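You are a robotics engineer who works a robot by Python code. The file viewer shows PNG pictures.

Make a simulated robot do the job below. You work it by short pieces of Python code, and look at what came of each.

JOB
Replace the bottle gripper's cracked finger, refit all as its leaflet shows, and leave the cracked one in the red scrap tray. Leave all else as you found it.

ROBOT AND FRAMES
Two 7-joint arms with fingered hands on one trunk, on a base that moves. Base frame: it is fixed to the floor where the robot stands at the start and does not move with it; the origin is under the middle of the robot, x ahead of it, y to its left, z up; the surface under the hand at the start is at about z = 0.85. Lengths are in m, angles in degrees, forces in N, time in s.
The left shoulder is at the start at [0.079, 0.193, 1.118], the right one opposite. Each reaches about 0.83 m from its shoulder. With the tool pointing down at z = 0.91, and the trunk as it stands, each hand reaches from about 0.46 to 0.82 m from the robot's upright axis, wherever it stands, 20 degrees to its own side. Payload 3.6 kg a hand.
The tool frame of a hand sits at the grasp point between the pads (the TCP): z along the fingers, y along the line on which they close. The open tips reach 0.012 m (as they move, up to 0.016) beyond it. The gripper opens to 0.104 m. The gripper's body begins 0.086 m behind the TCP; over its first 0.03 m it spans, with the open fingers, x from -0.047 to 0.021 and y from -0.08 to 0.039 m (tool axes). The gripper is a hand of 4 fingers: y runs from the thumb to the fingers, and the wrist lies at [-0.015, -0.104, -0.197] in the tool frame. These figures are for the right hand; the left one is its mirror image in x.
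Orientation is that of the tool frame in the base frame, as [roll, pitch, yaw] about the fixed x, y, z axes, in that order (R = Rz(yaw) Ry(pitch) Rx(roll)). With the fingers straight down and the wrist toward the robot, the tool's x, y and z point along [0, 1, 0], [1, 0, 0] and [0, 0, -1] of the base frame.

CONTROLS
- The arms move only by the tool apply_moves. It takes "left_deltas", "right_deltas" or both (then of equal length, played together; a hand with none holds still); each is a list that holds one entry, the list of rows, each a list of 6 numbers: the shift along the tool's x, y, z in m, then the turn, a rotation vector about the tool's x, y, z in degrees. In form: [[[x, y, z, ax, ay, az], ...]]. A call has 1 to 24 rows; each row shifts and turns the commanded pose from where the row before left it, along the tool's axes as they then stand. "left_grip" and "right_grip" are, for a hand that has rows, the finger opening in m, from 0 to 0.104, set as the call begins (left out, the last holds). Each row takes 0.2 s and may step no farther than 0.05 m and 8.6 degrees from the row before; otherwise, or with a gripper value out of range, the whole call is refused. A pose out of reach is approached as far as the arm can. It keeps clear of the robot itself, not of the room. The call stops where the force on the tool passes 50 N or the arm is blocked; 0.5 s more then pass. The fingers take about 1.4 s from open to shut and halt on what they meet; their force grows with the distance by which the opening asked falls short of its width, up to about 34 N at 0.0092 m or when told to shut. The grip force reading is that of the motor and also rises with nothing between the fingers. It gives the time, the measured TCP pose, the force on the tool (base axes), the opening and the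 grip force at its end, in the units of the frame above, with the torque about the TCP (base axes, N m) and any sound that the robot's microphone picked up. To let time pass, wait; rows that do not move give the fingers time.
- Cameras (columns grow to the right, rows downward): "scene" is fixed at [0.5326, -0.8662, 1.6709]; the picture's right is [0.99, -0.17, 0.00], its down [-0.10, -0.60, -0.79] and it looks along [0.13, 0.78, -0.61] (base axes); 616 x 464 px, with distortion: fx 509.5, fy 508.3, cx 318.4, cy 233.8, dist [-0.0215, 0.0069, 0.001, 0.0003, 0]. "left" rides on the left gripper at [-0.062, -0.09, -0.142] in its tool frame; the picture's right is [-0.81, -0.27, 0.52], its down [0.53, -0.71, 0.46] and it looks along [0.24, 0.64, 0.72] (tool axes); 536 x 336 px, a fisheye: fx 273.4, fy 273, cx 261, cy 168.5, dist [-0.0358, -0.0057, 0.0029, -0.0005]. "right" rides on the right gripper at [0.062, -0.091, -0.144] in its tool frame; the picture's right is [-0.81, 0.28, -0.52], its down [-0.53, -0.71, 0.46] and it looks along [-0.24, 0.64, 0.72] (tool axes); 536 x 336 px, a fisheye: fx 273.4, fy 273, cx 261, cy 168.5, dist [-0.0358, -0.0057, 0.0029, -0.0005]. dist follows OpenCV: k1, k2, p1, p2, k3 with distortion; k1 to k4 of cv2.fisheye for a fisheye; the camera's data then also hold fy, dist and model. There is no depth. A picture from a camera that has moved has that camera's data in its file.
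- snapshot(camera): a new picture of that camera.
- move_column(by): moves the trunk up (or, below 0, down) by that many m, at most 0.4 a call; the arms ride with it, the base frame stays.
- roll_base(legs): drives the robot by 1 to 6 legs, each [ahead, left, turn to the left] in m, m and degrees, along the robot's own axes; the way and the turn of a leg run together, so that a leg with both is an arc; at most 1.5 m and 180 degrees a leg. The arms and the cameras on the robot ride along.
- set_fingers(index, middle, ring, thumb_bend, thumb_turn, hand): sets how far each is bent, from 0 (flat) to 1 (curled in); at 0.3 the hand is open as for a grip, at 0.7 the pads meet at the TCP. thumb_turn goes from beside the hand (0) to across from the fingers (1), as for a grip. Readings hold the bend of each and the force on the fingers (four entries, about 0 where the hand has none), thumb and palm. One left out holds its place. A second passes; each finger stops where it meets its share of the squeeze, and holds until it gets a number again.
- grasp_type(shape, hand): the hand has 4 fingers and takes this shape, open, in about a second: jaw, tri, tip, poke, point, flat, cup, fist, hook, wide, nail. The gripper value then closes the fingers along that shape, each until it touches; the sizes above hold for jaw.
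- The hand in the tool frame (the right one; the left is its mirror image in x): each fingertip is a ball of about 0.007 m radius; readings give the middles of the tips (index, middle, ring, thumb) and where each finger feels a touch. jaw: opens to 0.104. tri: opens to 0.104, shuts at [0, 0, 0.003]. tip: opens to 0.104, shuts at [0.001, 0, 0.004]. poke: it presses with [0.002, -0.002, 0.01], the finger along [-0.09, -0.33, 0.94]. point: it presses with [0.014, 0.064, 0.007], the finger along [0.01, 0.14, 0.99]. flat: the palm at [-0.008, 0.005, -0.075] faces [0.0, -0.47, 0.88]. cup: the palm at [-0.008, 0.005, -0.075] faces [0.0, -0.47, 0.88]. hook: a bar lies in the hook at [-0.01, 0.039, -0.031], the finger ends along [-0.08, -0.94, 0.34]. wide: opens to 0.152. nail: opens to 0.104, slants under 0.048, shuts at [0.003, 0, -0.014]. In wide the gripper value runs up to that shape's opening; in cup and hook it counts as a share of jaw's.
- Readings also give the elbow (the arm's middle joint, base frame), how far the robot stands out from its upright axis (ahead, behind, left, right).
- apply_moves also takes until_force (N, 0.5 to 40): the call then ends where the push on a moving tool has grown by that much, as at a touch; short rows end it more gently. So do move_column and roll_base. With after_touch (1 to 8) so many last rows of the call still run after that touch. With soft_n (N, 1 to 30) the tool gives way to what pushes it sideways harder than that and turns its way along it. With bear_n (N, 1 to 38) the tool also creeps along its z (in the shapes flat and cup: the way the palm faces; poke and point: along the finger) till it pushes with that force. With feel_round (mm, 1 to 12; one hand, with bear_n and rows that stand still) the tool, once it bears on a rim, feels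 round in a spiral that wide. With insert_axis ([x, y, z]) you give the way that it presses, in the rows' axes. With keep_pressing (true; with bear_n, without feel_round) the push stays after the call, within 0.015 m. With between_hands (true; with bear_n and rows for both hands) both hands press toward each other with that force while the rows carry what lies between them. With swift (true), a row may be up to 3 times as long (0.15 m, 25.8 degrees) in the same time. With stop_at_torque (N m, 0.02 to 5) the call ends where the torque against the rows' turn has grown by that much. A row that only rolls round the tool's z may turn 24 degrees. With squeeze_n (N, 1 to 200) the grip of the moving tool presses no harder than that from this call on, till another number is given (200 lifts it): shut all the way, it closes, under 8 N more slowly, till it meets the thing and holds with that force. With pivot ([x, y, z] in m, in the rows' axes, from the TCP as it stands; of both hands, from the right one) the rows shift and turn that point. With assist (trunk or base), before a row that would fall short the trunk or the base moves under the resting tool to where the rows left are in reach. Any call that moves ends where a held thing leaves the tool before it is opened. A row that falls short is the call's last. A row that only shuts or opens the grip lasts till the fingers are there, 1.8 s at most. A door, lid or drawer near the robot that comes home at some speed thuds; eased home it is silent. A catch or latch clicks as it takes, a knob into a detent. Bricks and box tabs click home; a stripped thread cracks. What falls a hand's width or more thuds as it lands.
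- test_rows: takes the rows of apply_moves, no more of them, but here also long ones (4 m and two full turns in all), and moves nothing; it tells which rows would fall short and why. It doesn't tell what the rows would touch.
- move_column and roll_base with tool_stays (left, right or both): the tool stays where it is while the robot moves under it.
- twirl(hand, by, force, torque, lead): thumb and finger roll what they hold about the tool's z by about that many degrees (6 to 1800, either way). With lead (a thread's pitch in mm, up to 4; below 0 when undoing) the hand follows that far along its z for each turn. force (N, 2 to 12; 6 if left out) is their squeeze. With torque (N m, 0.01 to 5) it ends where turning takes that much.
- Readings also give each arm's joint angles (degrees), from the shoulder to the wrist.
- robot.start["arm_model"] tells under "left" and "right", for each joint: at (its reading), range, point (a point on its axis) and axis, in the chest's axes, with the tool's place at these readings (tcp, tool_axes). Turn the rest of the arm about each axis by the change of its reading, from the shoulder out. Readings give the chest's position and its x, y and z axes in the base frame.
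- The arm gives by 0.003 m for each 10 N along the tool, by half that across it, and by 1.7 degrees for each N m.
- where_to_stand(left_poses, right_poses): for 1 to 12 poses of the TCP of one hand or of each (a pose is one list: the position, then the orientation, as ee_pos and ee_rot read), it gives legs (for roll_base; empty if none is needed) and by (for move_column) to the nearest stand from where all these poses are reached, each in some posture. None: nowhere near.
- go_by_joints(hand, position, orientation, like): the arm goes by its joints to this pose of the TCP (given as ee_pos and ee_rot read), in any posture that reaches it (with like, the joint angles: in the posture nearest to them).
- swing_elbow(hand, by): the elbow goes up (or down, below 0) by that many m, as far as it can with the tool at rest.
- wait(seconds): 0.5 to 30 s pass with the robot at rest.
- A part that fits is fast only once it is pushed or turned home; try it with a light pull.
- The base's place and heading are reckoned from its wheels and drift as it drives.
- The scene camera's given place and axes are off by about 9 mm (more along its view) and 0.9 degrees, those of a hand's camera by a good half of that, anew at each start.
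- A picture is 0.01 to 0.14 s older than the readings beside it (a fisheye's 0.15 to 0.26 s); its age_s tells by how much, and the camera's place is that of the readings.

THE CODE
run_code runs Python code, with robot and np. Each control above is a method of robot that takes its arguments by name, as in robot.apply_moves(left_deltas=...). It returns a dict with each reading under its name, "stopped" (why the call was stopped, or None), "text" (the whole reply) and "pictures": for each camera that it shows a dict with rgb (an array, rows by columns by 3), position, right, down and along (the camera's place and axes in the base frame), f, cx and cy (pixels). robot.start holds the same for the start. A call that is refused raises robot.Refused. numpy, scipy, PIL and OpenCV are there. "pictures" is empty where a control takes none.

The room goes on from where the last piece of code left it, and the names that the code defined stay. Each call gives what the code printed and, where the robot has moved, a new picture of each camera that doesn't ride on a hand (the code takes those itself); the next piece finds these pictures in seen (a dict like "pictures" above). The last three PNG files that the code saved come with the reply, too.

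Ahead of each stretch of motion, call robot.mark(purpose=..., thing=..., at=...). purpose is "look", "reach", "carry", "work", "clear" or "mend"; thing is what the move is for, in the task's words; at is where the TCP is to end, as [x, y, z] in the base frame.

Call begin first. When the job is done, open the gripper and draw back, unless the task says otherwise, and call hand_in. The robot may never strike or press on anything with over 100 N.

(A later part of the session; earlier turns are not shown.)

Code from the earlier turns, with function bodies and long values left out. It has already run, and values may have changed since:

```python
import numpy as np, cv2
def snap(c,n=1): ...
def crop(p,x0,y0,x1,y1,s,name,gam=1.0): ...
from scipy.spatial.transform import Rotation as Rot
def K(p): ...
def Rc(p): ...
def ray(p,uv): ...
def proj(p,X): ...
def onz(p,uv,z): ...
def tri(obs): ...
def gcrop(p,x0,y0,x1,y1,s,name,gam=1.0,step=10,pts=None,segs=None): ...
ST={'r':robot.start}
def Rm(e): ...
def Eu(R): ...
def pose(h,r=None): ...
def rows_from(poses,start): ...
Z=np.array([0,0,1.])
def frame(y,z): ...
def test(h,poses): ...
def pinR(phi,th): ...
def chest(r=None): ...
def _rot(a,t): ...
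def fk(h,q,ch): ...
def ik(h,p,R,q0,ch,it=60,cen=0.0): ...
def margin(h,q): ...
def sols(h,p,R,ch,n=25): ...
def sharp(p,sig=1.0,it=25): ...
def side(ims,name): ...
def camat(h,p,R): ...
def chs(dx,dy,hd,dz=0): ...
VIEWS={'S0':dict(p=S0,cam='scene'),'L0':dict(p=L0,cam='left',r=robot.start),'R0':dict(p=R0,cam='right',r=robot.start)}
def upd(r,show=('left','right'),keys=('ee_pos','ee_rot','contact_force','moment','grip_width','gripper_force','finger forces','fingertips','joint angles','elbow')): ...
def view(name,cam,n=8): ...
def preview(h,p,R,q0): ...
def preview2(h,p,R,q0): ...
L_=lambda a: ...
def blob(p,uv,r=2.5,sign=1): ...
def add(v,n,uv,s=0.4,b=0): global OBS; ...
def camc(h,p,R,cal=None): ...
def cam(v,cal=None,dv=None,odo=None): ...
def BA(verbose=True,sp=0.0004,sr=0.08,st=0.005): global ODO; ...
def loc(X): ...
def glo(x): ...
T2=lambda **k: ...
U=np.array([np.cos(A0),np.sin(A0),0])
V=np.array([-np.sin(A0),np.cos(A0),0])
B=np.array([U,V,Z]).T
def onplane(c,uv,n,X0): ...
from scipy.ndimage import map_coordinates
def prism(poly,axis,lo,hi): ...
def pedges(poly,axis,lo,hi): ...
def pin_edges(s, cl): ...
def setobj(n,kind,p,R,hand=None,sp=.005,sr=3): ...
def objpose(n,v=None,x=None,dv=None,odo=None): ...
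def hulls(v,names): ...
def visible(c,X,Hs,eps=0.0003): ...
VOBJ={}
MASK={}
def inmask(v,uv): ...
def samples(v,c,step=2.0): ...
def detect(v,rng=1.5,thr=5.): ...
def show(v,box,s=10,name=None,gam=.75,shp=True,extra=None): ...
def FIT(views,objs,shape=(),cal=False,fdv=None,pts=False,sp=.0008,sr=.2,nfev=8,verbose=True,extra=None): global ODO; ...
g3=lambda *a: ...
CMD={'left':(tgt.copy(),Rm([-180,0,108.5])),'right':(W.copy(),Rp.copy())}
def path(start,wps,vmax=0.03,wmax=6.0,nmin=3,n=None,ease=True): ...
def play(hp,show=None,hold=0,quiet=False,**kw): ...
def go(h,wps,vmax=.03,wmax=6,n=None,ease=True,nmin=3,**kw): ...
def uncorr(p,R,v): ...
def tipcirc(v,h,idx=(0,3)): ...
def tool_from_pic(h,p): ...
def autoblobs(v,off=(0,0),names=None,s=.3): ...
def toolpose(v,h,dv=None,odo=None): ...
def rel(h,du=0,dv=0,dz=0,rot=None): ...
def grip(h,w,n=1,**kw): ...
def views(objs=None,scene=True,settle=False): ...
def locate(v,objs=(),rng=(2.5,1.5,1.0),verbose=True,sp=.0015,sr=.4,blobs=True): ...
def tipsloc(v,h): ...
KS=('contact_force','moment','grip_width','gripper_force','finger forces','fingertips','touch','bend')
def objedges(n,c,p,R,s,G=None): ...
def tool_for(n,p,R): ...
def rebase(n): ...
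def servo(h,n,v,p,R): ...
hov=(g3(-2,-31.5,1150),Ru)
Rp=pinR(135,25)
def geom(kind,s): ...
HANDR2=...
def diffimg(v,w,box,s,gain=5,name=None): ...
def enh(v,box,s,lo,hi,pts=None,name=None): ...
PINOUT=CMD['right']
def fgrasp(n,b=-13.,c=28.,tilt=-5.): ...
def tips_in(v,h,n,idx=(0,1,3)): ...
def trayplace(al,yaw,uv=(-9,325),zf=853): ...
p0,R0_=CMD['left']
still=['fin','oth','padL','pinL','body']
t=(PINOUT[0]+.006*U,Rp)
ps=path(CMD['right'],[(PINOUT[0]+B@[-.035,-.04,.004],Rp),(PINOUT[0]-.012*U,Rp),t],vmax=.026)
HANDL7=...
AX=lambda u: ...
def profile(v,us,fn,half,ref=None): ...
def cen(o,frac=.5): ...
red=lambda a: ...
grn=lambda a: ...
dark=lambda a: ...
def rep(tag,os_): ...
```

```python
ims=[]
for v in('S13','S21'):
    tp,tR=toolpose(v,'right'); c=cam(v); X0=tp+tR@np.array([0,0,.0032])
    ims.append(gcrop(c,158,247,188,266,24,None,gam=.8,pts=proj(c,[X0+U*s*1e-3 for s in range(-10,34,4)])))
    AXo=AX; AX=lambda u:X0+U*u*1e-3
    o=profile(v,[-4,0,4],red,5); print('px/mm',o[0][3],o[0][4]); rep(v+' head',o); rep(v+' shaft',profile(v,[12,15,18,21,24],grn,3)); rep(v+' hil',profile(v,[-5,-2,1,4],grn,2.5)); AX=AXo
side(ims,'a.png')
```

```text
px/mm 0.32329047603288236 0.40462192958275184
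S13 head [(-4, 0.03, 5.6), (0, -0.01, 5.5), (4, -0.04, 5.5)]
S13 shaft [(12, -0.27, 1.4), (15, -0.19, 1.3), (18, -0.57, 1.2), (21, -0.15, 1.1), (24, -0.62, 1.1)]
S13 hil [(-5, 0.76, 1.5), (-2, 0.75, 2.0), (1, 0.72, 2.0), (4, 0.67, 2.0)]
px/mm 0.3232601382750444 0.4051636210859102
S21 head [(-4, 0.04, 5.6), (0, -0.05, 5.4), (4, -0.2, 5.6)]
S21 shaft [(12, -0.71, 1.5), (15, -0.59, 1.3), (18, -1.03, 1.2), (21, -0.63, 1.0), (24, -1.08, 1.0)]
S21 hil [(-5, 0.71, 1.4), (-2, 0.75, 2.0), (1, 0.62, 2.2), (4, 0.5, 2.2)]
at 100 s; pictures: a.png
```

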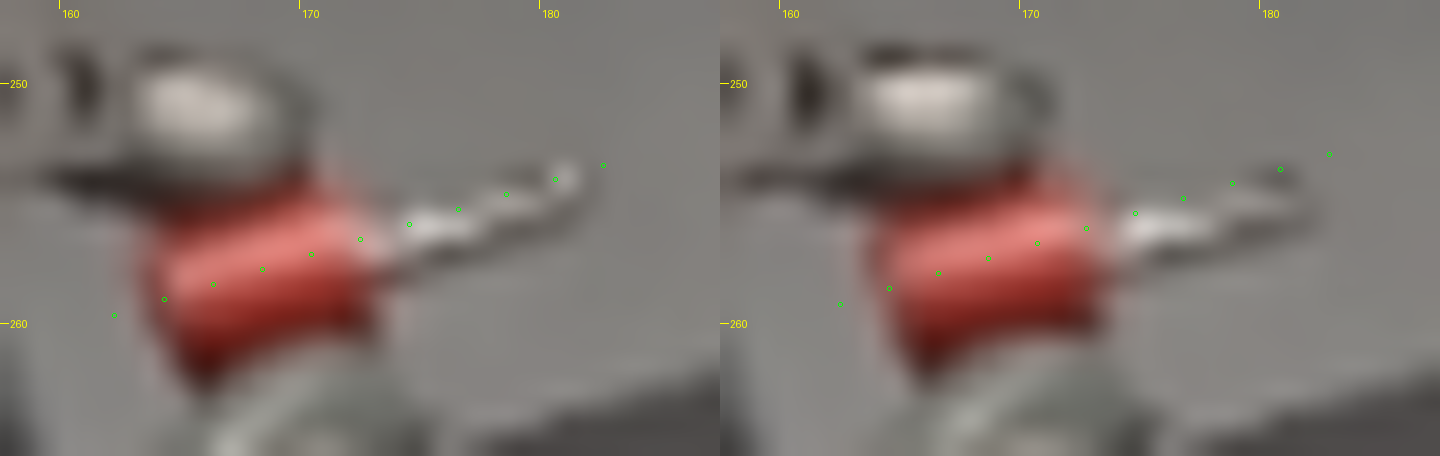

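```python
def about(h,pt_tool,rot,d):
    p,R=CMD[h]; X=p+R@pt_tool; Q=Rot.from_rotvec(np.radians(B@np.array(rot,float))).as_matrix(); return X+Q@(p-X)+B@np.array(d)*1e-3,Q@R
TIPT=np.array([0,0,.0032])+Rp.T@(B@np.array([.0265,0,-.0027]))
t=about('right',TIPT,(0,-6,0),(7,-.3,.8))
print(robot.test_rows(right_deltas=[rows_from([t,(t[0]+.032*U,t[1])],CMD['right'])])['text'])
robot.mark(purpose='carry',thing='red pin to the new finger',at=L_(t[0]))
go('right',[t],n=5,hold=2); print(ST['r']['right_touch'])
views(still)
MASK['L24']=MASK['L23']; locate('L24')
rep('L head',profile('L24',[-44,-47,-50,-53],red,9)); rep('L shaft',profile('L24',[-26,-28,-30,-32,-34,-36,-38],dark,5,'L22'))
rep('S hilite',profile('S24',[-44,-47,-50,-53],grn,3)); rep('S head',profile('S24',[-44,-47,-50,-53],red,5))
rep('S shaft',profile('S24',[-24,-27,-30,-33,-36],grn,3,'S22')); rep('S shaft red',profile('S24',[-24,-27,-30,-33,-36],lambda a:-red(a),3,'S22'))
ax=lambda v:proj(cam(v),[AX(u) for u in range(-60,-10,4)])
q=dict(cam('S24')); q['f32']=np.clip(128+3*(q['f32']-VIEWS['S22']['p']['f32']),0,255)
side([enh('S24',(186,174,216,193),22,50,190,pts=ax('S24')),gcrop(q,186,174,216,193,22,None,pts=ax('S24'))],'b.png')
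q=dict(cam('L24')); q['f32']=np.clip(128+5*(q['f32']-VIEWS['L22']['p']['f32']),0,255)
side([enh('L24',(312,258,352,312),14,50,190,pts=ax('L24')),gcrop(q,312,258,352,312,14,None,pts=ax('L24'))],'a.png')
```

```text
every row is in reach
right fingertips at the last pose, as now bent (base frame): [[0.441, 0.234, 1.001], [0.401, 0.183, 1.009], [0.404, 0.17, 1.021], [0.448, 0.216, 0.985]]
t 101.4 stopped: None | base [-0.0812, -0.0015, 0.1] chest [-0.0172, 0.0007, 1.1248]
  right {'ee_pos': [0.4117, 0.2137, 0.9946], 'ee_rot': [106.2, 42.7, 137.3], 'contact_force': [0.6, -1.0, -0.4], 'moment': [0.01, -0.03, 0.0], 'grip_width': 0.0103, 'gripper_force': 5.7, 'finger forces': [5.6, 0.0, 0.0, 0.0, 5.6, 0.1], 'fingertips': [[0.0012, 0.0121, 0.0045], [-0.008, -0.0032, -0.0591], [-0.0255, -0.0043, -0.0666], [-0.0014, -0.0118, 0.0025]], 'joint angles': [64.6, 9.3, -56.8, 109.9, 5.6, -13.5, -16.6], 'elbow': [0.1826, -0.2194, 0.8595]}
  > right joints allow a turn about the tool's z of: [40.0, -190.0]
   right meas-cmd uvz [-0.2  0.4 -0. ] [0.18 0.22 0.09] loc [-53.6 -16.  994.6] F uvz [ 0.3 -1.1 -0.4] M [ 0.   -0.03  0.  ]
[[0.0004, 0.0071, 0.0041], None, None, [-0.0014, -0.0056, 0.0022]]
views 24
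rms 0.74 276
 dv L24 [ 2.5 -1.7 -0.6] [0.33 0.22 0.1 ]
L head [(-44, -1.04, 9.2), (-47, -1.65, 8.7), (-50, -1.93, 8.1), (-53, -1.76, 8.4)]
L shaft [(-26, -2.44, 2.1), (-28, -2.98, 1.8), (-30, -3.24, 1.7), (-32, -2.81, 1.7), (-34, -0.74, 4.8), (-36, -0.73, 4.9), (-38, -1.0, 4.6)]
S hilite [(-44, 0.73, 1.9), (-47, 0.86, 1.6), (-50, 0.91, 1.6), (-53, 0.73, 1.9)]
S head [(-44, 0.93, 3.7), (-47, 0.37, 4.3), (-50, 0.22, 4.3), (-53, 0.19, 4.4)]
S shaft [(-24, None), (-27, 0.34, 1.6), (-30, 0.23, 1.5), (-33, 0.3, 1.4), (-36, 0.34, 1.8)]
S shaft red [(-24, -0.16, 2.4), (-27, 0.14, 2.8), (-30, 0.16, 2.9), (-33, 0.24, 2.9), (-36, 0.39, 2.7)]
at 101 s; pictures: scene, b.png, a.png
```

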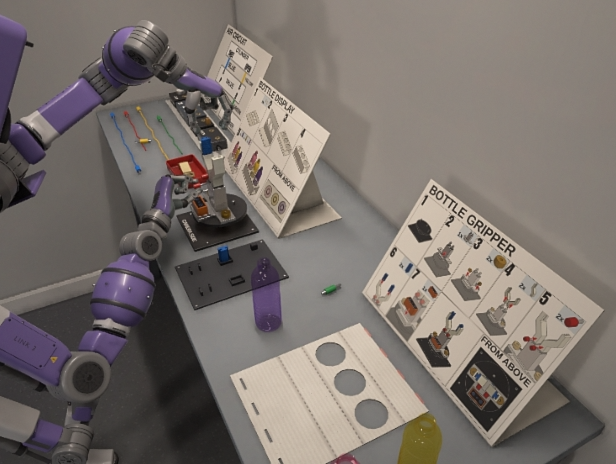

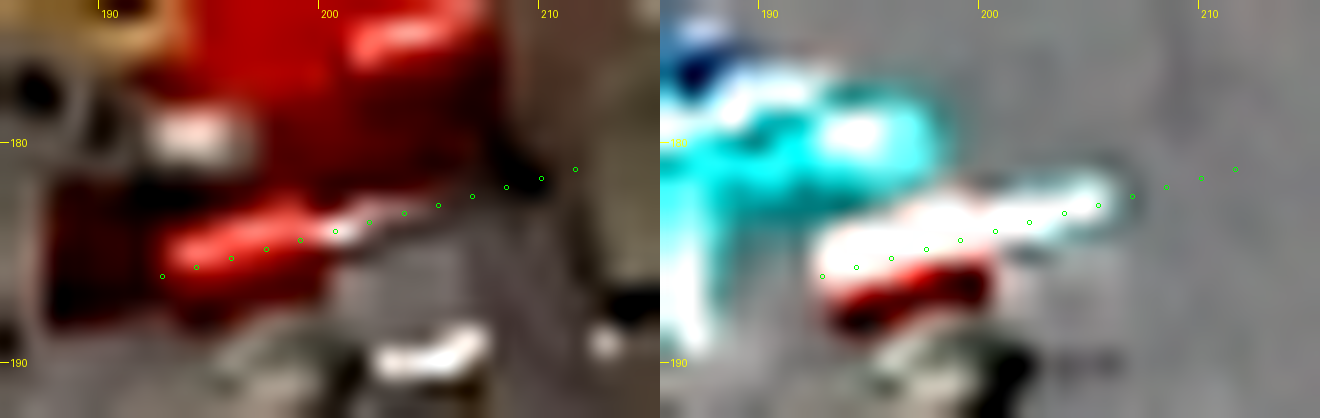

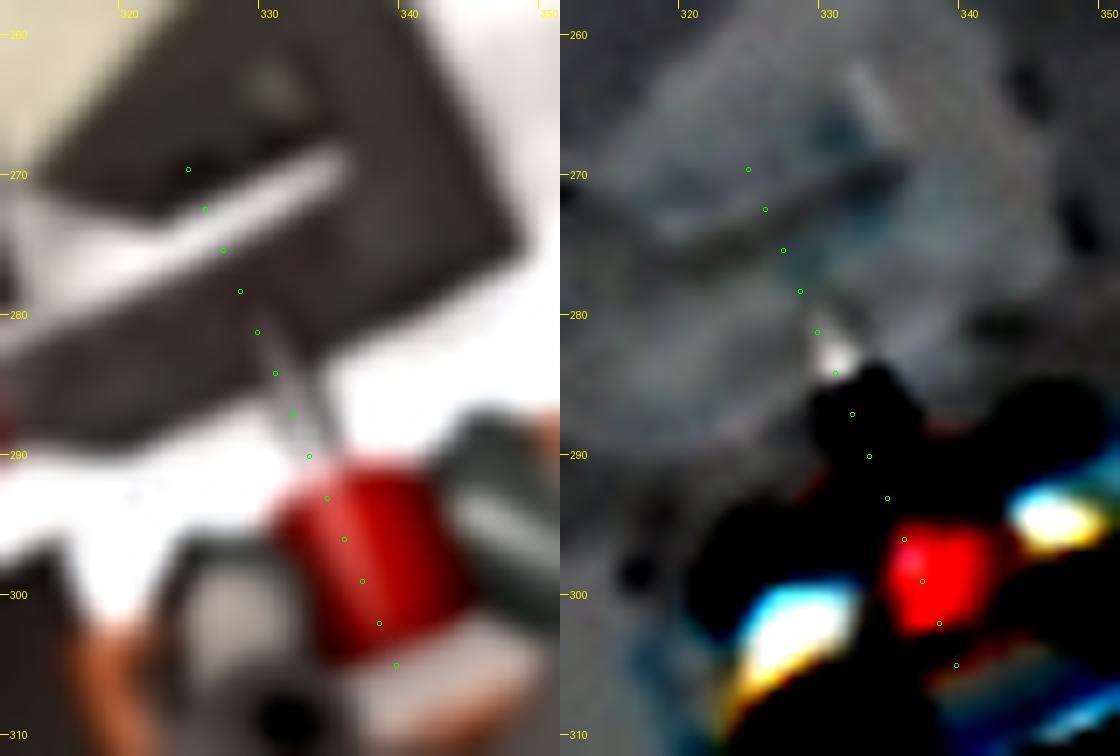

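```python
PINPRE=CMD['right']; u0=loc(pose('right')[0])[0]
ps=[rel('right',2,.7,0),rel('right',4.5,1.2,0)]+[rel('right',x,1.2,0) for x in(7,9,11,13,15,17,19,22,25,28,31)]
robot.mark(purpose='work',thing='red pin into the new finger',at=L_(ps[-1][0]))
play({'right':ps},until_force=3)
upd(robot.wait(seconds=.5),['right'],keys=KS+('ee_pos',)); print('travel',(loc(pose('right')[0])[0]-u0)*1e3)
views(still)
side([gcrop(sharp(cam(v),.9,10),305,255,355,300,12,None,gam=.8) for v in('L11','L25')],'a.png')
side([gcrop(cam(v),190,168,222,195,18,None,gam=.8) for v in('S11','S25')],'b.png')
```

```text
t 104.8 stopped: stopped in row 13 (right hand): the force on the tool changed by as much as was asked; the commanded pose now lies on the row's line, as far along as the tool got | base [-0.0812, -0.0015, 0.1] chest [-0.0173, 0.0007, 1.1249]
  right {'ee_pos': [0.4394, 0.2222, 0.9942], 'ee_rot': [106.1, 42.5, 137.3], 'contact_force': [-0.5, 0.5, 1.6], 'moment': [0.02, -0.02, 0.02], 'grip_width': 0.0107, 'gripper_force': 8.2, 'finger forces': [7.4, 0.1, 0.1, 0.1, 7.0, 0.0], 'fingertips': [[0.0012, 0.0121, 0.0045], [-0.008, -0.0032, -0.0591], [-0.0255, -0.0043, -0.0666], [-0.0006, -0.0111, 0.0022]], 'joint angles': [68.8, 7.5, -57.2, 103.1, 7.3, -10.4, -15.7], 'elbow': [0.1988, -0.2116, 0.8748]}
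  > right joints allow a turn about the tool's z of: [40.0, -110.0]
  > stopped in row 13 (right hand): the force on the tool changed by as much as was asked; the commanded pose now lies on the row's line, as far along as the tool got
   right meas-cmd uvz [-2.3 -1.4 -0.4] [0.39 0.25 0.16] loc [-24.7 -16.6 994.2] F uvz [-0.3  0.6  1.6] M [ 0.01 -0.03  0.02]
t 105.3 stopped: None | base [-0.0812, -0.0015, 0.1] chest [-0.0173, 0.0007, 1.1248]
  right {'contact_force': [-1.1, -0.9, 0.4], 'moment': [-0.02, 0.02, 0.01], 'grip_width': 0.009, 'gripper_force': 6.2, 'finger forces': [5.2, 0.0, 0.0, 0.1, 5.7, 0.0], 'fingertips': [[0.0012, 0.0121, 0.0045], [-0.008, -0.0032, -0.0591], [-0.0255, -0.0043, -0.0666], [-0.0006, -0.0111, 0.0022]], 'touch': [[-0.0002, 0.0067, 0.0039], None, None, [-0.001, -0.0055, 0.0029]], 'bend': [0.65, 1.0, 1.0, 0.66, 1.0], 'ee_pos': [0.4393, 0.2222, 0.9941]}
travel 28.87358823828369
views 25
at 105 s; pictures: scene, a.png, b.png
```

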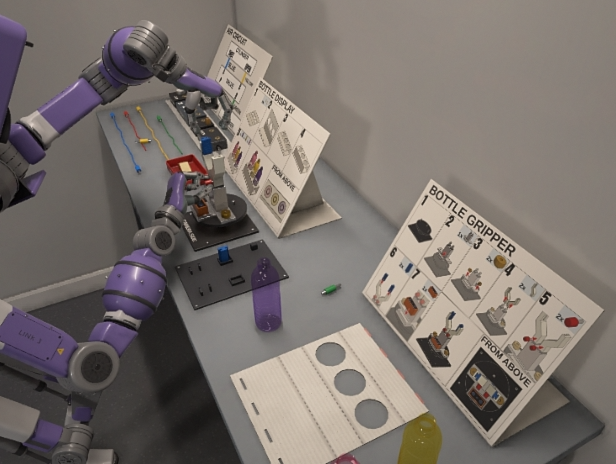

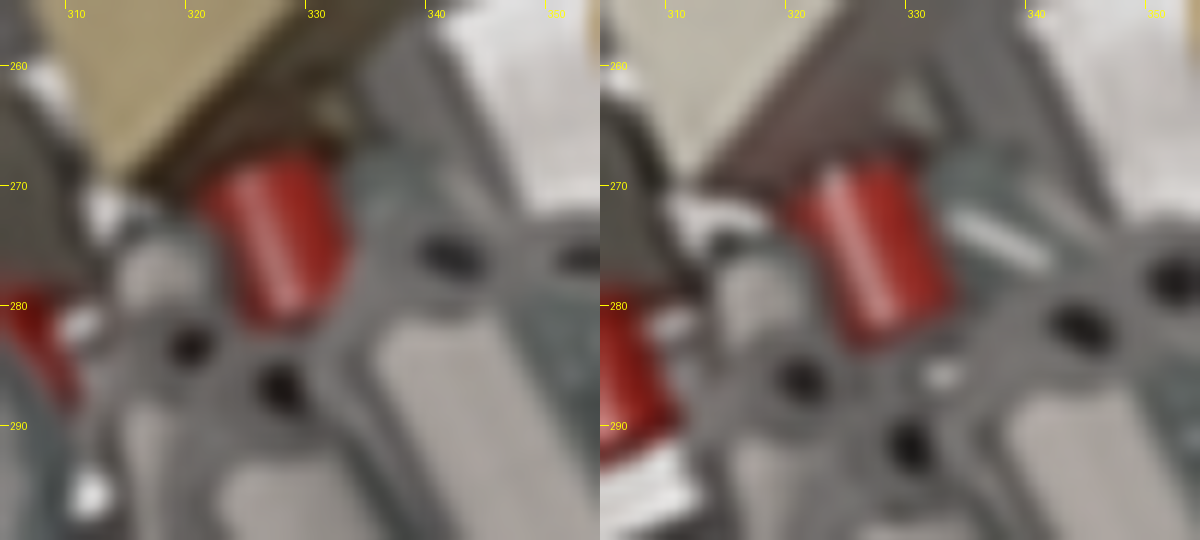

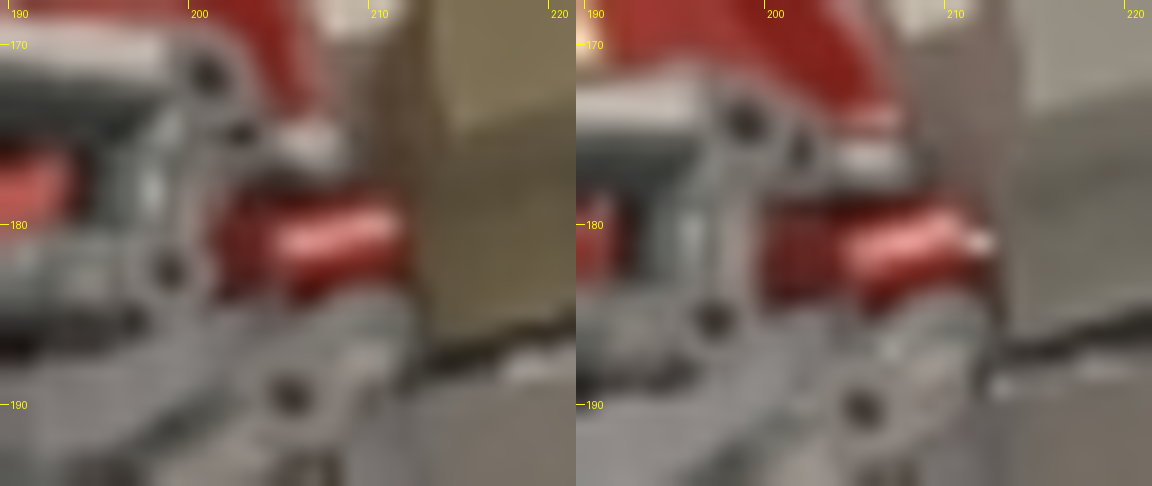

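```python
ps=[rel('right',x,0,0) for x in(1,2,3,4,5)]
robot.mark(purpose='work',thing='red pin pressed home',at=L_(ps[1][0]))
play({'right':ps},until_force=10)
upd(robot.wait(seconds=.5),['right'],keys=KS+('ee_pos',)); print('travel',(loc(pose('right')[0])[0]-u0)*1e3)
views(still)
side([gcrop(sharp(cam(v),.9,10),305,255,355,300,12,None,gam=.8) for v in('L25','L26')],'a.png')
side([gcrop(cam(v),190,168,222,195,14,None,gam=.8) for v in('S11','S25','S26')],'b.png')
```

```text
t 106.7 stopped: None | base [-0.0813, -0.0016, 0.1] chest [-0.0186, 0.0001, 1.1248]
  right {'ee_pos': [0.4401, 0.2234, 0.9945], 'ee_rot': [106.1, 42.7, 137.2], 'contact_force': [-8.1, -5.7, 0.3], 'moment': [-0.06, 0.08, -0.12], 'grip_width': 0.0109, 'gripper_force': 14.3, 'finger forces': [13.0, 0.1, 0.0, 0.1, 20.4, 0.0], 'fingertips': [[0.0022, 0.0109, 0.0038], [-0.008, -0.0032, -0.0591], [-0.0255, -0.0043, -0.0666], [-0.0007, -0.0112, 0.0024]], 'joint angles': [69.0, 7.5, -57.2, 102.6, 7.5, -10.2, -15.6], 'elbow': [0.1995, -0.2086, 0.8757]}
  > right joints allow a turn about the tool's z of: [40.0, -110.0]
   right meas-cmd uvz [-4.   0.9  0.3] [-0.17 -0.1  -0.1 ] loc [-23.6 -15.6 994.5] F uvz [-9.5 -2.9  0.3] M [-0.03  0.09 -0.12]
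t 107.2 stopped: None | base [-0.0812, -0.0015, 0.1] chest [-0.0185, 0.0001, 1.1248]
  right {'contact_force': [-7.8, -4.0, 0.7], 'moment': [-0.06, 0.09, -0.07], 'grip_width': 0.0108, 'gripper_force': 14.4, 'finger forces': [13.2, 0.0, 0.0, 0.0, 20.0, 0.0], 'fingertips': [[0.0022, 0.0109, 0.0038], [-0.008, -0.0032, -0.0591], [-0.0255, -0.0043, -0.0666], [-0.0007, -0.0112, 0.0024]], 'touch': [[0.0007, 0.0069, 0.0036], None, None, [-0.0021, -0.0084, 0.0065]], 'bend': [0.66, 1.0, 1.0, 0.65, 1.0], 'ee_pos': [0.4401, 0.2234, 0.9945]}
travel 30.009144107025655
views 26
at 107 s; pictures: scene, a.png, b.png
```

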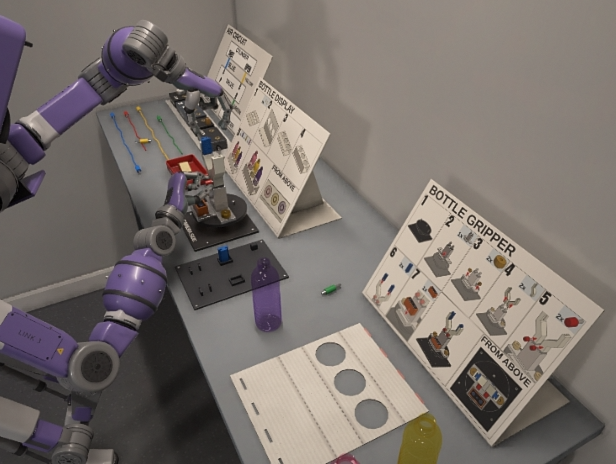

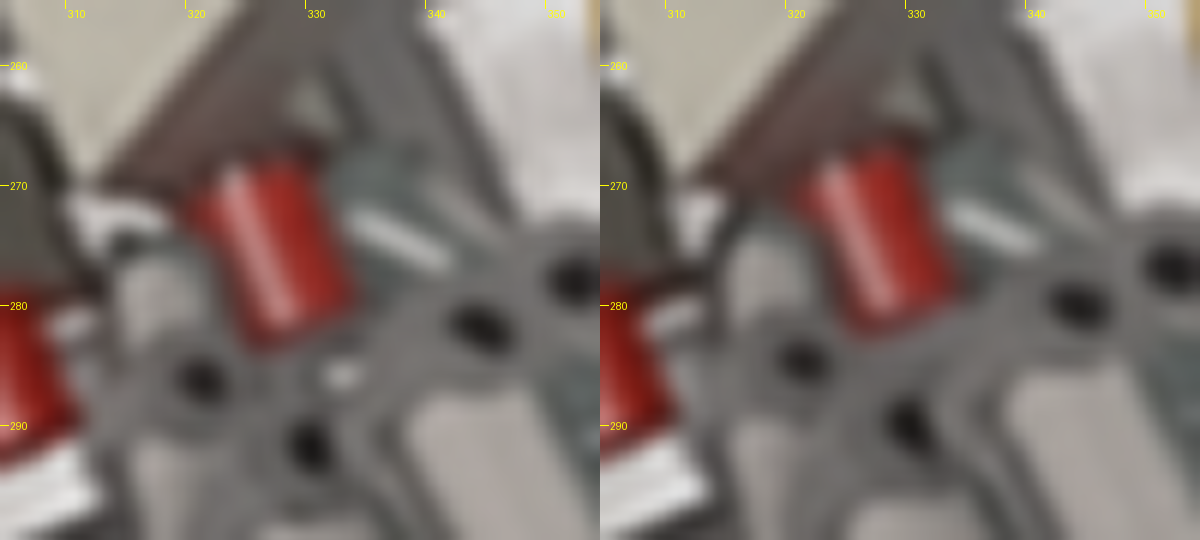

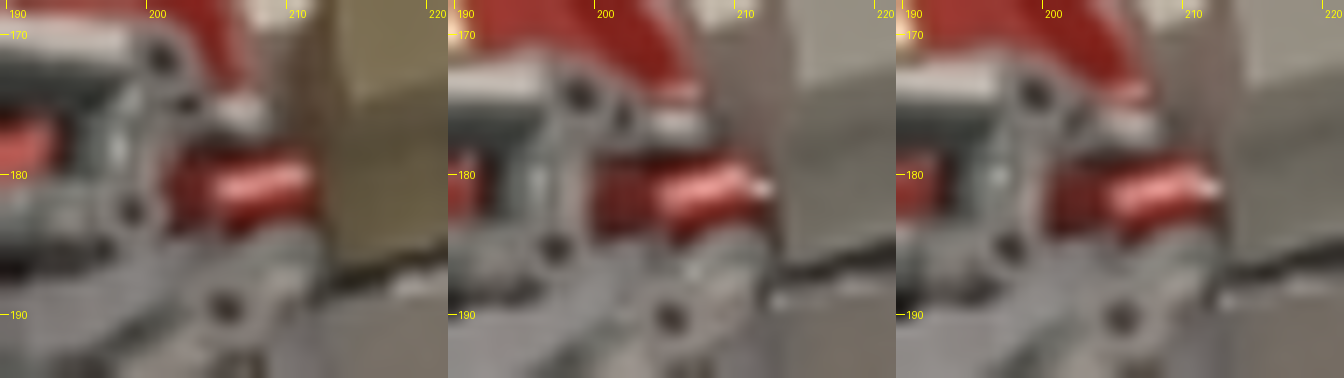

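```python
robot.mark(purpose='work',thing='red pin pressed home',at=L_(CMD['right'][0]-.015*U))
play({'right':[rel('right',-1.5),rel('right',-3),rel('right',-3.5)]},right_grip=0.022,hold=1)
R_=CMD['right'][1]
idx=np.array(ST['r']['right_fingertips'][0]); print(idx)
tgt_=g3(-27.8-9-5,-15.3,994.1)-R_@np.array([.001,.018,.004])
go('right',[rel('right',-14),(tgt_,R_)],vmax=.007,hold=2)
views(still+['pinR'])
MASK['L27']=[HANDL7,[(320,288),(335,283),(400,270),(420,336),(320,336)]]
VOBJ['L27']=still; locate('L27'); VOBJ['L27']=still+['pinR']
print(tipsloc('R27','right')[[0,3]])
side([show('L10',(305,255,355,305),12),show('L27',(305,255,355,305),12,extra=tipcirc('L27','right'))],'a.png')
side([gcrop(cam(v),190,168,222,195,18,None,gam=.8,pts=tipcirc(v,'right')) for v in('S9','S27')],'b.png')
```

```text
t 108.4 stopped: None | base [-0.0812, -0.0015, 0.1] chest [-0.0186, 0.0003, 1.1235]
  right {'ee_pos': [0.44, 0.2242, 0.995], 'ee_rot': [106.1, 42.6, 137.2], 'contact_force': [-1.9, 0.5, 2.4], 'moment': [-0.01, 0.01, -0.02], 'grip_width': 0.0253, 'gripper_force': 0.0, 'finger forces': [0.0, 0.0, 0.0, 0.0, 3.0, 0.1], 'fingertips': [[-0.0001, 0.0165, 0.003], [-0.008, -0.0032, -0.0591], [-0.0255, -0.0043, -0.0666], [-0.0013, -0.0139, 0.0012]], 'joint angles': [69.0, 7.4, -57.2, 102.7, 7.4, -10.3, -15.7], 'elbow': [0.2031, -0.2078, 0.8746]}
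  > right joints allow a turn about the tool's z of: [40.0, -110.0]
   right meas-cmd uvz [-0.3  1.7  0.8] [-0.09 -0.05 -0.1 ] loc [-23.5 -14.8 995. ] F uvz [-1.6  1.1  2.4] M [-0.01  0.01 -0.02]
[-0.0001  0.0165  0.003 ]
t 110.3 stopped: None | base [-0.0812, -0.0015, 0.1] chest [-0.0183, 0.0003, 1.1234]
  right {'ee_pos': [0.4252, 0.2058, 0.9825], 'ee_rot': [106.2, 42.6, 137.3], 'contact_force': [-0.1, -0.2, 0.6], 'moment': [-0.02, 0.02, -0.03], 'grip_width': 0.0214, 'gripper_force': 0.0, 'finger forces': [0.0, 0.0, 0.0, 0.0, 0.0, 0.0], 'fingertips': [[0.001, 0.0186, 0.0036], [-0.0088, -0.0041, -0.047], [-0.0248, -0.0074, -0.0556], [-0.0009, -0.019, 0.0032]], 'joint angles': [65.4, 11.0, -56.9, 107.4, 6.7, -10.0, -16.0], 'elbow': [0.1844, -0.2274, 0.8611]}
  > right joints allow a turn about the tool's z of: [40.0, -200.0]
   right meas-cmd uvz [ 0.6  2.1 -0.3] [-0.12  0.02 -0.07] loc [-43.3 -27.7 982.5] F uvz [-0.2 -0.2  0.6] M [-0.01  0.03 -0.03]
views 27
rms 0.86 258
 dv L27 [ 1.3 -0.8 -2.3] [ 0.08  0.17 -0.39]
[[-41.6 -12.9 994.2]
 [-38.6 -40.7 969. ]]
at 110 s; pictures: scene, a.png, b.png
```

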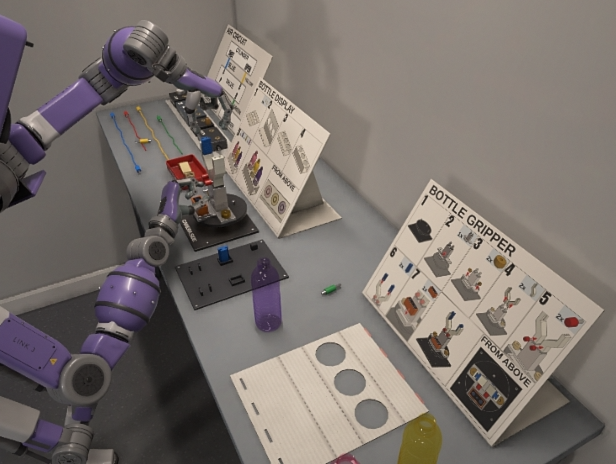

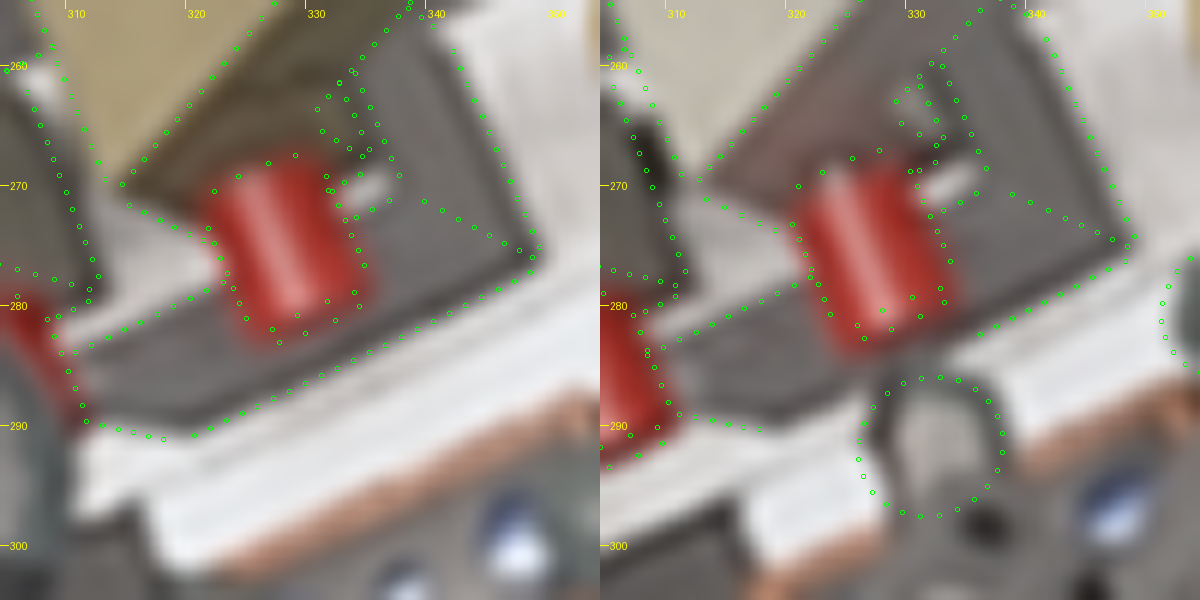

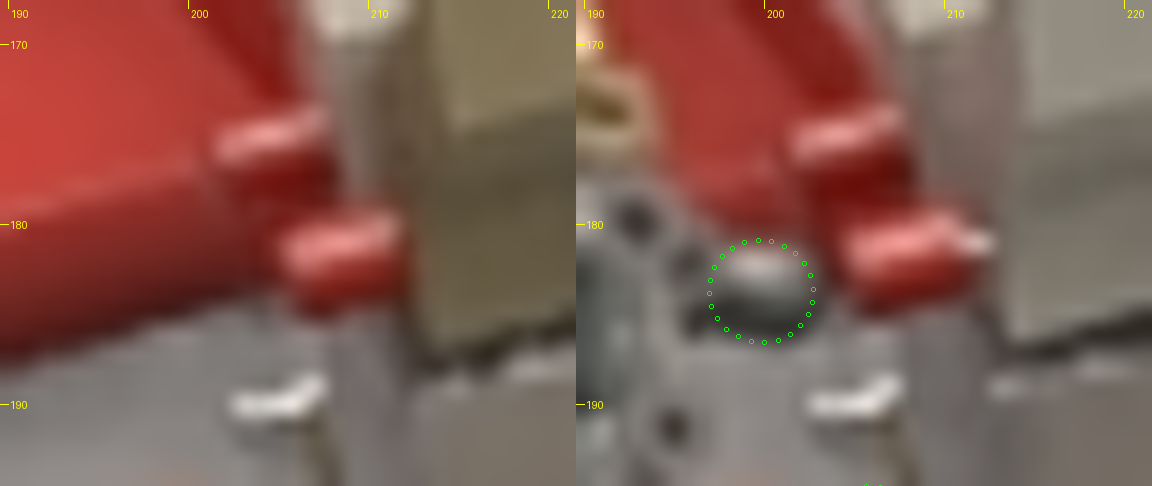

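```python
u1=loc(pose('right')[0])[0]
ps=[rel('right',1.5,-1,0)]+[rel('right',x,-1.5,0) for x in(3,4.5,6,7.5,9,10.5,12,13.5)]
play({'right':ps},until_force=8)
upd(robot.wait(seconds=.5),['right'],keys=KS+('ee_pos',)); print('travel',(loc(pose('right')[0])[0]-u1)*1e3)
views(still+['pinR'])
MASK['L28']=[HANDL7,[(320,284),(335,279),(400,265),(420,336),(320,336)]]
VOBJ['L28']=still; locate('L28'); VOBJ['L28']=still+['pinR']
side([show('L10',(305,255,355,305),12),show('L28',(305,255,355,305),12,extra=tipcirc('L28','right'))],'a.png')
side([gcrop(cam(v),190,168,222,195,14,None,gam=.8) for v in('S9','S27','S28')],'b.png')
```

```text
t 112.4 stopped: stopped in row 8 (right hand): the force on the tool changed by as much as was asked; the commanded pose now lies on the row's line, as far along as the tool got | base [-0.0812, -0.0015, 0.1] chest [-0.0186, 0.0002, 1.1235]
  right {'ee_pos': [0.4298, 0.2065, 0.9829], 'ee_rot': [105.5, 42.8, 137.3], 'contact_force': [-2.8, 0.0, 0.3], 'moment': [-0.01, -0.03, 0.07], 'grip_width': 0.0234, 'gripper_force': 0.0, 'finger forces': [3.0, 0.0, 0.0, 0.1, 0.0, 0.0], 'fingertips': [[0.001, 0.0186, 0.0036], [-0.0088, -0.0041, -0.047], [-0.0248, -0.0074, -0.0556], [-0.0009, -0.019, 0.0032]], 'joint angles': [66.7, 11.1, -57.3, 105.8, 7.3, -8.4, -15.6], 'elbow': [0.1899, -0.2265, 0.8653]}
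  > right joints allow a turn about the tool's z of: [50.0, -190.0]
  > stopped in row 8 (right hand): the force on the tool changed by as much as was asked; the commanded pose now lies on the row's line, as far along as the tool got
   right meas-cmd uvz [-8.4  2.8  0.1] [-0.05 -0.53  0.41] loc [-38.7 -28.5 982.9] F uvz [-2.7  0.9  0.3] M [-0.02 -0.03  0.07]
t 113.0 stopped: None | base [-0.0812, -0.0015, 0.1] chest [-0.0186, 0.0002, 1.1235]
  right {'contact_force': [-3.6, -1.7, 0.0], 'moment': [0.0, -0.05, 0.05], 'grip_width': 0.0245, 'gripper_force': 0.1, 'finger forces': [2.9, 0.1, 0.0, 0.0, 0.0, 0.0], 'fingertips': [[0.0011, 0.019, 0.0033], [-0.0088, -0.0041, -0.047], [-0.0248, -0.0074, -0.0556], [-0.0009, -0.019, 0.0032]], 'touch': [[-0.0059, 0.0196, 0.0107], None, None, None], 'bend': [0.61, 0.93, 0.95, 0.61, 1.0], 'ee_pos': [0.431, 0.2052, 0.9819]}
travel 5.320356648080601
views 28
rms 0.81 241
 dv L28 [ 0.7 -0.9 -2. ] [ 0.31 -0.07 -0.03]
at 114 s; pictures: scene, a.png, b.png
```

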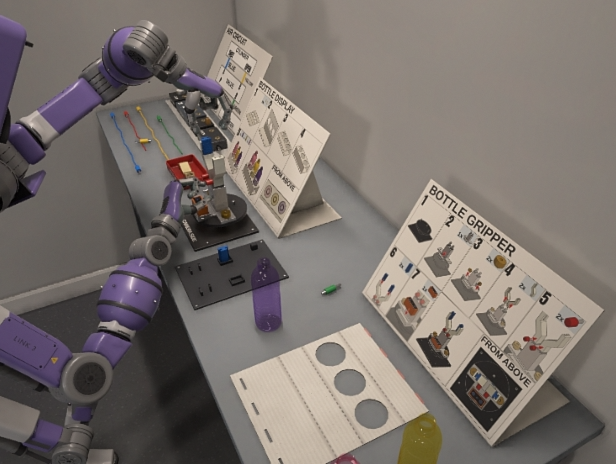

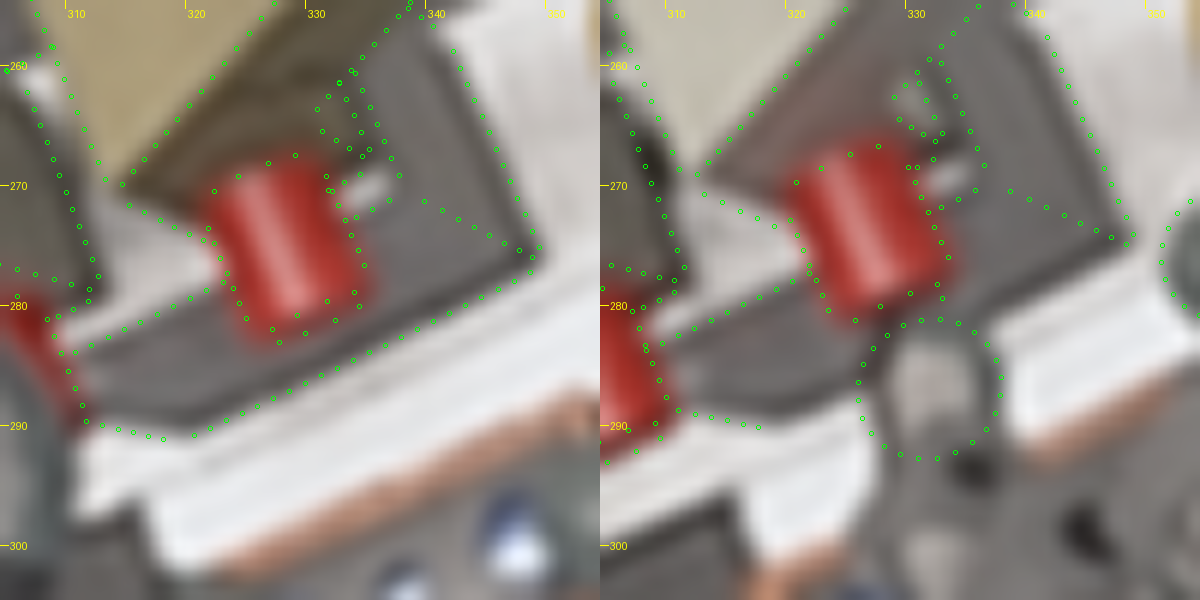

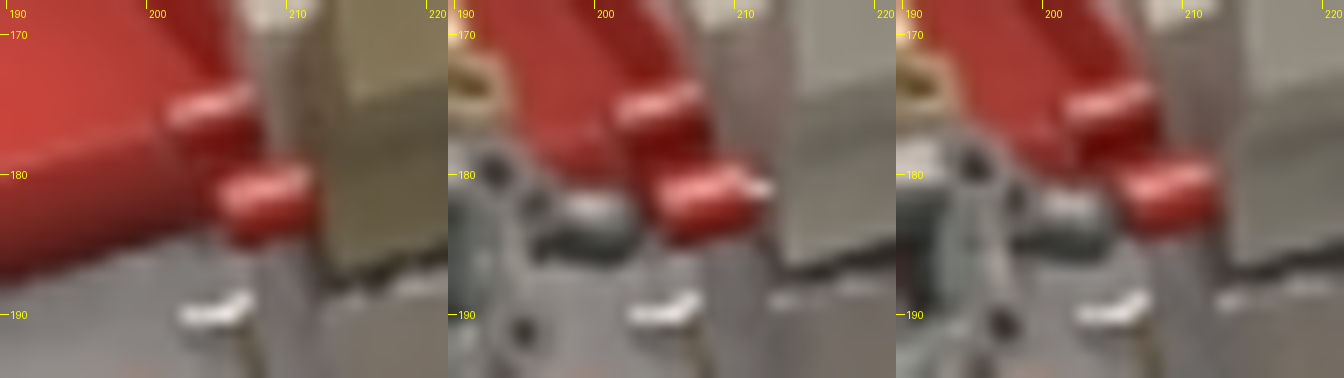

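```python
play({'right':[rel('right',x,0,0) for x in(1.5,3,4.5,6,7.5)]},until_force=11)
print(ST['r']['right_touch'],'travel',(loc(pose('right')[0])[0]-u1)*1e3)
CMD['right']=(pose('right')[0],PINPRE[1])
Rq=pinR(135,25)
pgr=g3(-23.6,-15.3,994.1)-Rq@np.array([0,0,.0032])
robot.mark(purpose='reach',thing='red pin, for a light check pull',at=L_(pgr))
go('right',[rel('right',-6),(pgr-.019*U,Rq),(pgr-.012*U,Rq)],vmax=.008,right_grip=0.028,hold=2)
views(still+['pinR'])
print(tipsloc('R29','right')[[0,3]])
def along(v,us,fn,off=0):
    c=cam(v); P_=proj(c,[AX(u)+Z*off for u in us]); return map_coordinates(fn(c['f32']),[P_[:,1],P_[:,0]],order=3).round(0)
us=np.arange(-36,-5,2.)
for v in('S9','S27','S28','S29'): print(v,along(v,us,red,-.002))
side([gcrop(cam(v),190,168,222,195,14,None,gam=.8,pts=tipcirc(v,'right')) for v in('S9','S28','S29')],'b.png')
MASK['L29']=[HANDL7,[(310,280),(335,279),(345,268),(400,265),(420,336),(310,336)]]
VOBJ['L29']=still; locate('L29'); VOBJ['L29']=still+['pinR']
show('L29',(300,255,360,305),14,'a.png',extra=tipcirc('L29','right'))
```

```text
t 118.9 stopped: None | base [-0.0813, -0.0015, 0.1] chest [-0.0188, -0.0003, 1.125]
  right {'ee_pos': [0.4312, 0.206, 0.9834], 'ee_rot': [106.0, 42.6, 137.7], 'contact_force': [-11.5, -3.6, -0.7], 'moment': [0.06, -0.16, 0.16], 'grip_width': 0.0236, 'gripper_force': 0.0, 'finger forces': [12.6, 0.0, 0.0, 0.1, 0.1, 0.0], 'fingertips': [[-0.0006, 0.0165, 0.003], [-0.0088, -0.0041, -0.047], [-0.0248, -0.0074, -0.0556], [-0.0009, -0.019, 0.0032]], 'joint angles': [67.1, 10.9, -57.4, 105.5, 7.6, -8.8, -15.5], 'elbow': [0.1888, -0.2299, 0.8685]}
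  > right joints allow a turn about the tool's z of: [50.0, -110.0]
   right meas-cmd uvz [-6.3 -0.9  0.5] [-0.01  0.42  0.06] loc [-37.5 -29.4 983.4] F uvz [-12.    0.2  -0.7] M [ 0.01 -0.17  0.16]
[[-0.0053, 0.0177, 0.0105], None, None, None] travel 5.760827518508004
t 120.6 stopped: None | base [-0.0812, -0.0015, 0.1] chest [-0.0172, 0.0007, 1.1251]
  right {'ee_pos': [0.4331, 0.2192, 0.9941], 'ee_rot': [113.3, 39.6, 141.9], 'contact_force': [0.1, -0.2, -0.2], 'moment': [-0.01, -0.01, -0.04], 'grip_width': 0.0307, 'gripper_force': 0.0, 'finger forces': [0.1, 0.0, 0.0, 0.1, 0.1, 0.0], 'fingertips': [[-0.0005, 0.0213, 0.004], [-0.0088, -0.0041, -0.047], [-0.0248, -0.0074, -0.0556], [0.0001, -0.0219, 0.0032]], 'joint angles': [70.3, 8.5, -57.3, 106.9, 10.7, -18.7, -13.0], 'elbow': [0.2067, -0.217, 0.8796]}
  > right joints allow a turn about the tool's z of: [40.0, -100.0]
   right meas-cmd uvz [ 6.9 -1.2 -1. ] [ 0.05  0.39 -0.  ] loc [-31.6 -17.4 994.1] F uvz [ 0.  -0.2 -0.2] M [-0.01 -0.01 -0.04]
views 29
[[ -27.7   -1.5 1008.3]
 [ -28.9  -31.9  977.6]]
S9 [24. 26. 31. 42. 58. 74. 85. 90. 91. 89. 85. 75. 58. 37. 21. 13.]
S27 [ 4. 13. 28. 46. 64. 77. 84. 87. 87. 85. 76. 60. 41. 23. 12.  8.]
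S28 [-0.  0.  2.  9. 23. 44. 64. 78. 84. 86. 85. 80. 66. 46. 26. 12.]
S29 [19. 23. 27. 35. 47. 60. 71. 78. 82. 83. 81. 74. 60. 39. 21.  9.]
rms 0.76 225
 dv L29 [-1.2  0.4 -1.3] [ 0.23 -0.01  0.13]
at 121 s; pictures: scene, b.png, a.png
```

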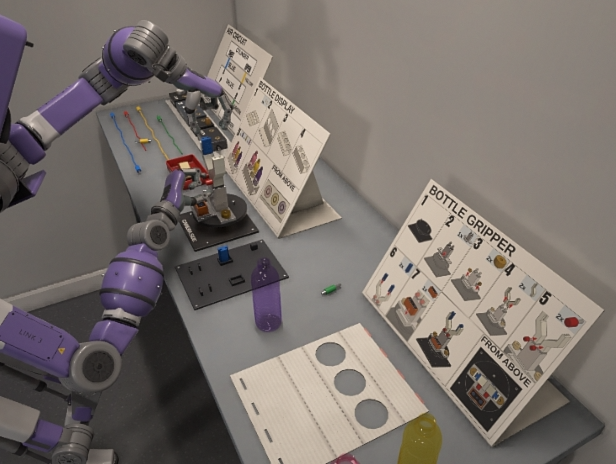

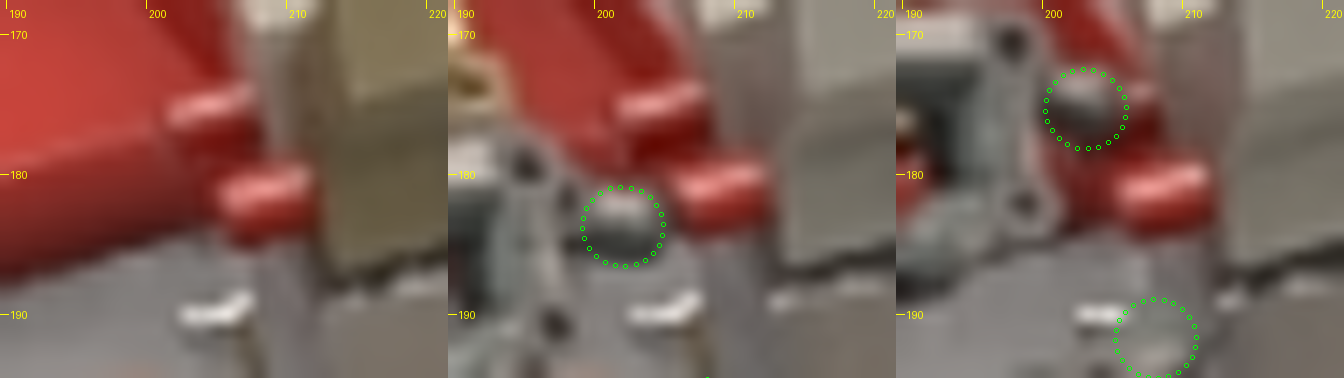

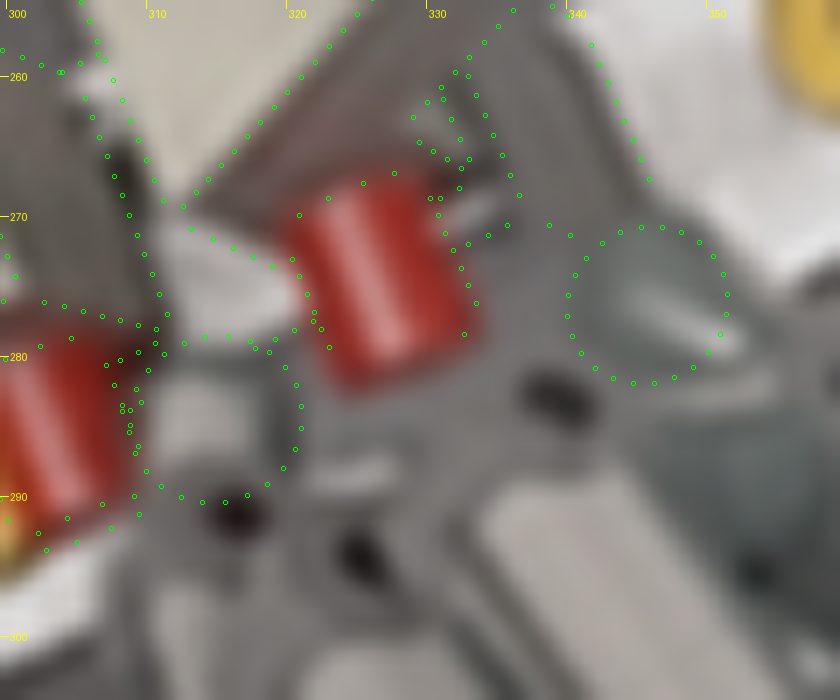

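```python
CMD['right']=pose('right')
go('right',[rel('right',4.8,1.3,1.2)],n=3,quiet=True)
grip('right',0.0,squeeze_n=12,quiet=True)
r=upd(robot.wait(seconds=.8),['right'],keys=KS+('ee_pos',)); F0=np.array(r['right_contact_force'])@B; ua=loc(pose('right')[0])[0]; print('F',F0)
view('Sa','scene',6)
robot.mark(purpose='work',thing='red pin, light check pull',at=L_(CMD['right'][0]-.002*U))
play({'right':[rel('right',-x) for x in(.6,1.2,1.8)]},hold=3)
print(ST['r']['right_touch'],ST['r']['right_finger forces'],'moved',(loc(pose('right')[0])[0]-ua)*1e3)
view('Sb','scene',6)
for v in('S29','Sa','Sb'): print(v,along(v,us,red,0))
side([gcrop(cam(v),190,168,222,195,14,None,gam=.8) for v in('S29','Sa','Sb')],'b.png')
```

```text
t 124.0 stopped: None | base [-0.0812, -0.0015, 0.1] chest [-0.0173, 0.0007, 1.1251]
  right {'contact_force': [0.2, -0.1, 1.1], 'moment': [0.01, -0.01, 0.0], 'grip_width': 0.0085, 'gripper_force': 12.2, 'finger forces': [11.1, 0.0, 0.0, 0.1, 10.6, 0.0], 'fingertips': [[0.002, 0.0092, 0.0039], [-0.0086, -0.0025, -0.0566], [-0.0245, -0.0054, -0.0651], [0.0003, -0.0129, 0.0029]], 'touch': [[0.0021, 0.0058, 0.0042], None, None, [-0.0003, -0.007, 0.0029]], 'bend': [0.67, 1.0, 1.0, 0.66, 1.0], 'ee_pos': [0.4367, 0.2211, 0.9953]}
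F [ 0.1586 -0.1576  1.1   ]
t 125.7 stopped: None | base [-0.0812, -0.0015, 0.1] chest [-0.0173, 0.0008, 1.1251]
  right {'ee_pos': [0.4366, 0.2219, 0.997], 'ee_rot': [113.3, 39.6, 142.0], 'contact_force': [-0.8, 0.4, -0.1], 'moment': [0.02, 0.01, 0.02], 'grip_width': 0.0086, 'gripper_force': 12.3, 'finger forces': [11.6, 0.0, 0.0, 0.0, 11.0, 0.1], 'fingertips': [[0.002, 0.0097, 0.0037], [-0.0086, -0.0028, -0.0587], [-0.0246, -0.0055, -0.0648], [0.0002, -0.0124, 0.0018]], 'joint angles': [70.9, 8.1, -57.4, 106.0, 10.9, -18.5, -13.0], 'elbow': [0.2091, -0.2101, 0.8814]}
  > right joints allow a turn about the tool's z of: [40.0, -100.0]
   right meas-cmd uvz [1.2 0.2 1.7] [ 0.  -0.   0.1] loc [-27.4 -16.  997. ] F uvz [-0.6  0.6 -0.1] M [0.02 0.   0.02]
[[0.0008, 0.0059, 0.0035], None, None, [-0.0005, -0.0065, 0.0023]] [11.6, 0.0, 0.0, 0.0, 11.0, 0.1] moved 0.1555611325668206
S29 [27. 32. 38. 47. 59. 72. 83. 89. 91. 91. 89. 80. 63. 41. 22. 10.]
Sa [31. 34. 37. 46. 59. 72. 81. 86. 89. 91. 88. 80. 63. 40. 21. 10.]
Sb [34. 36. 41. 52. 66. 78. 86. 90. 92. 90. 83. 68. 48. 28. 14.  7.]
at 126 s; pictures: scene, b.png
```

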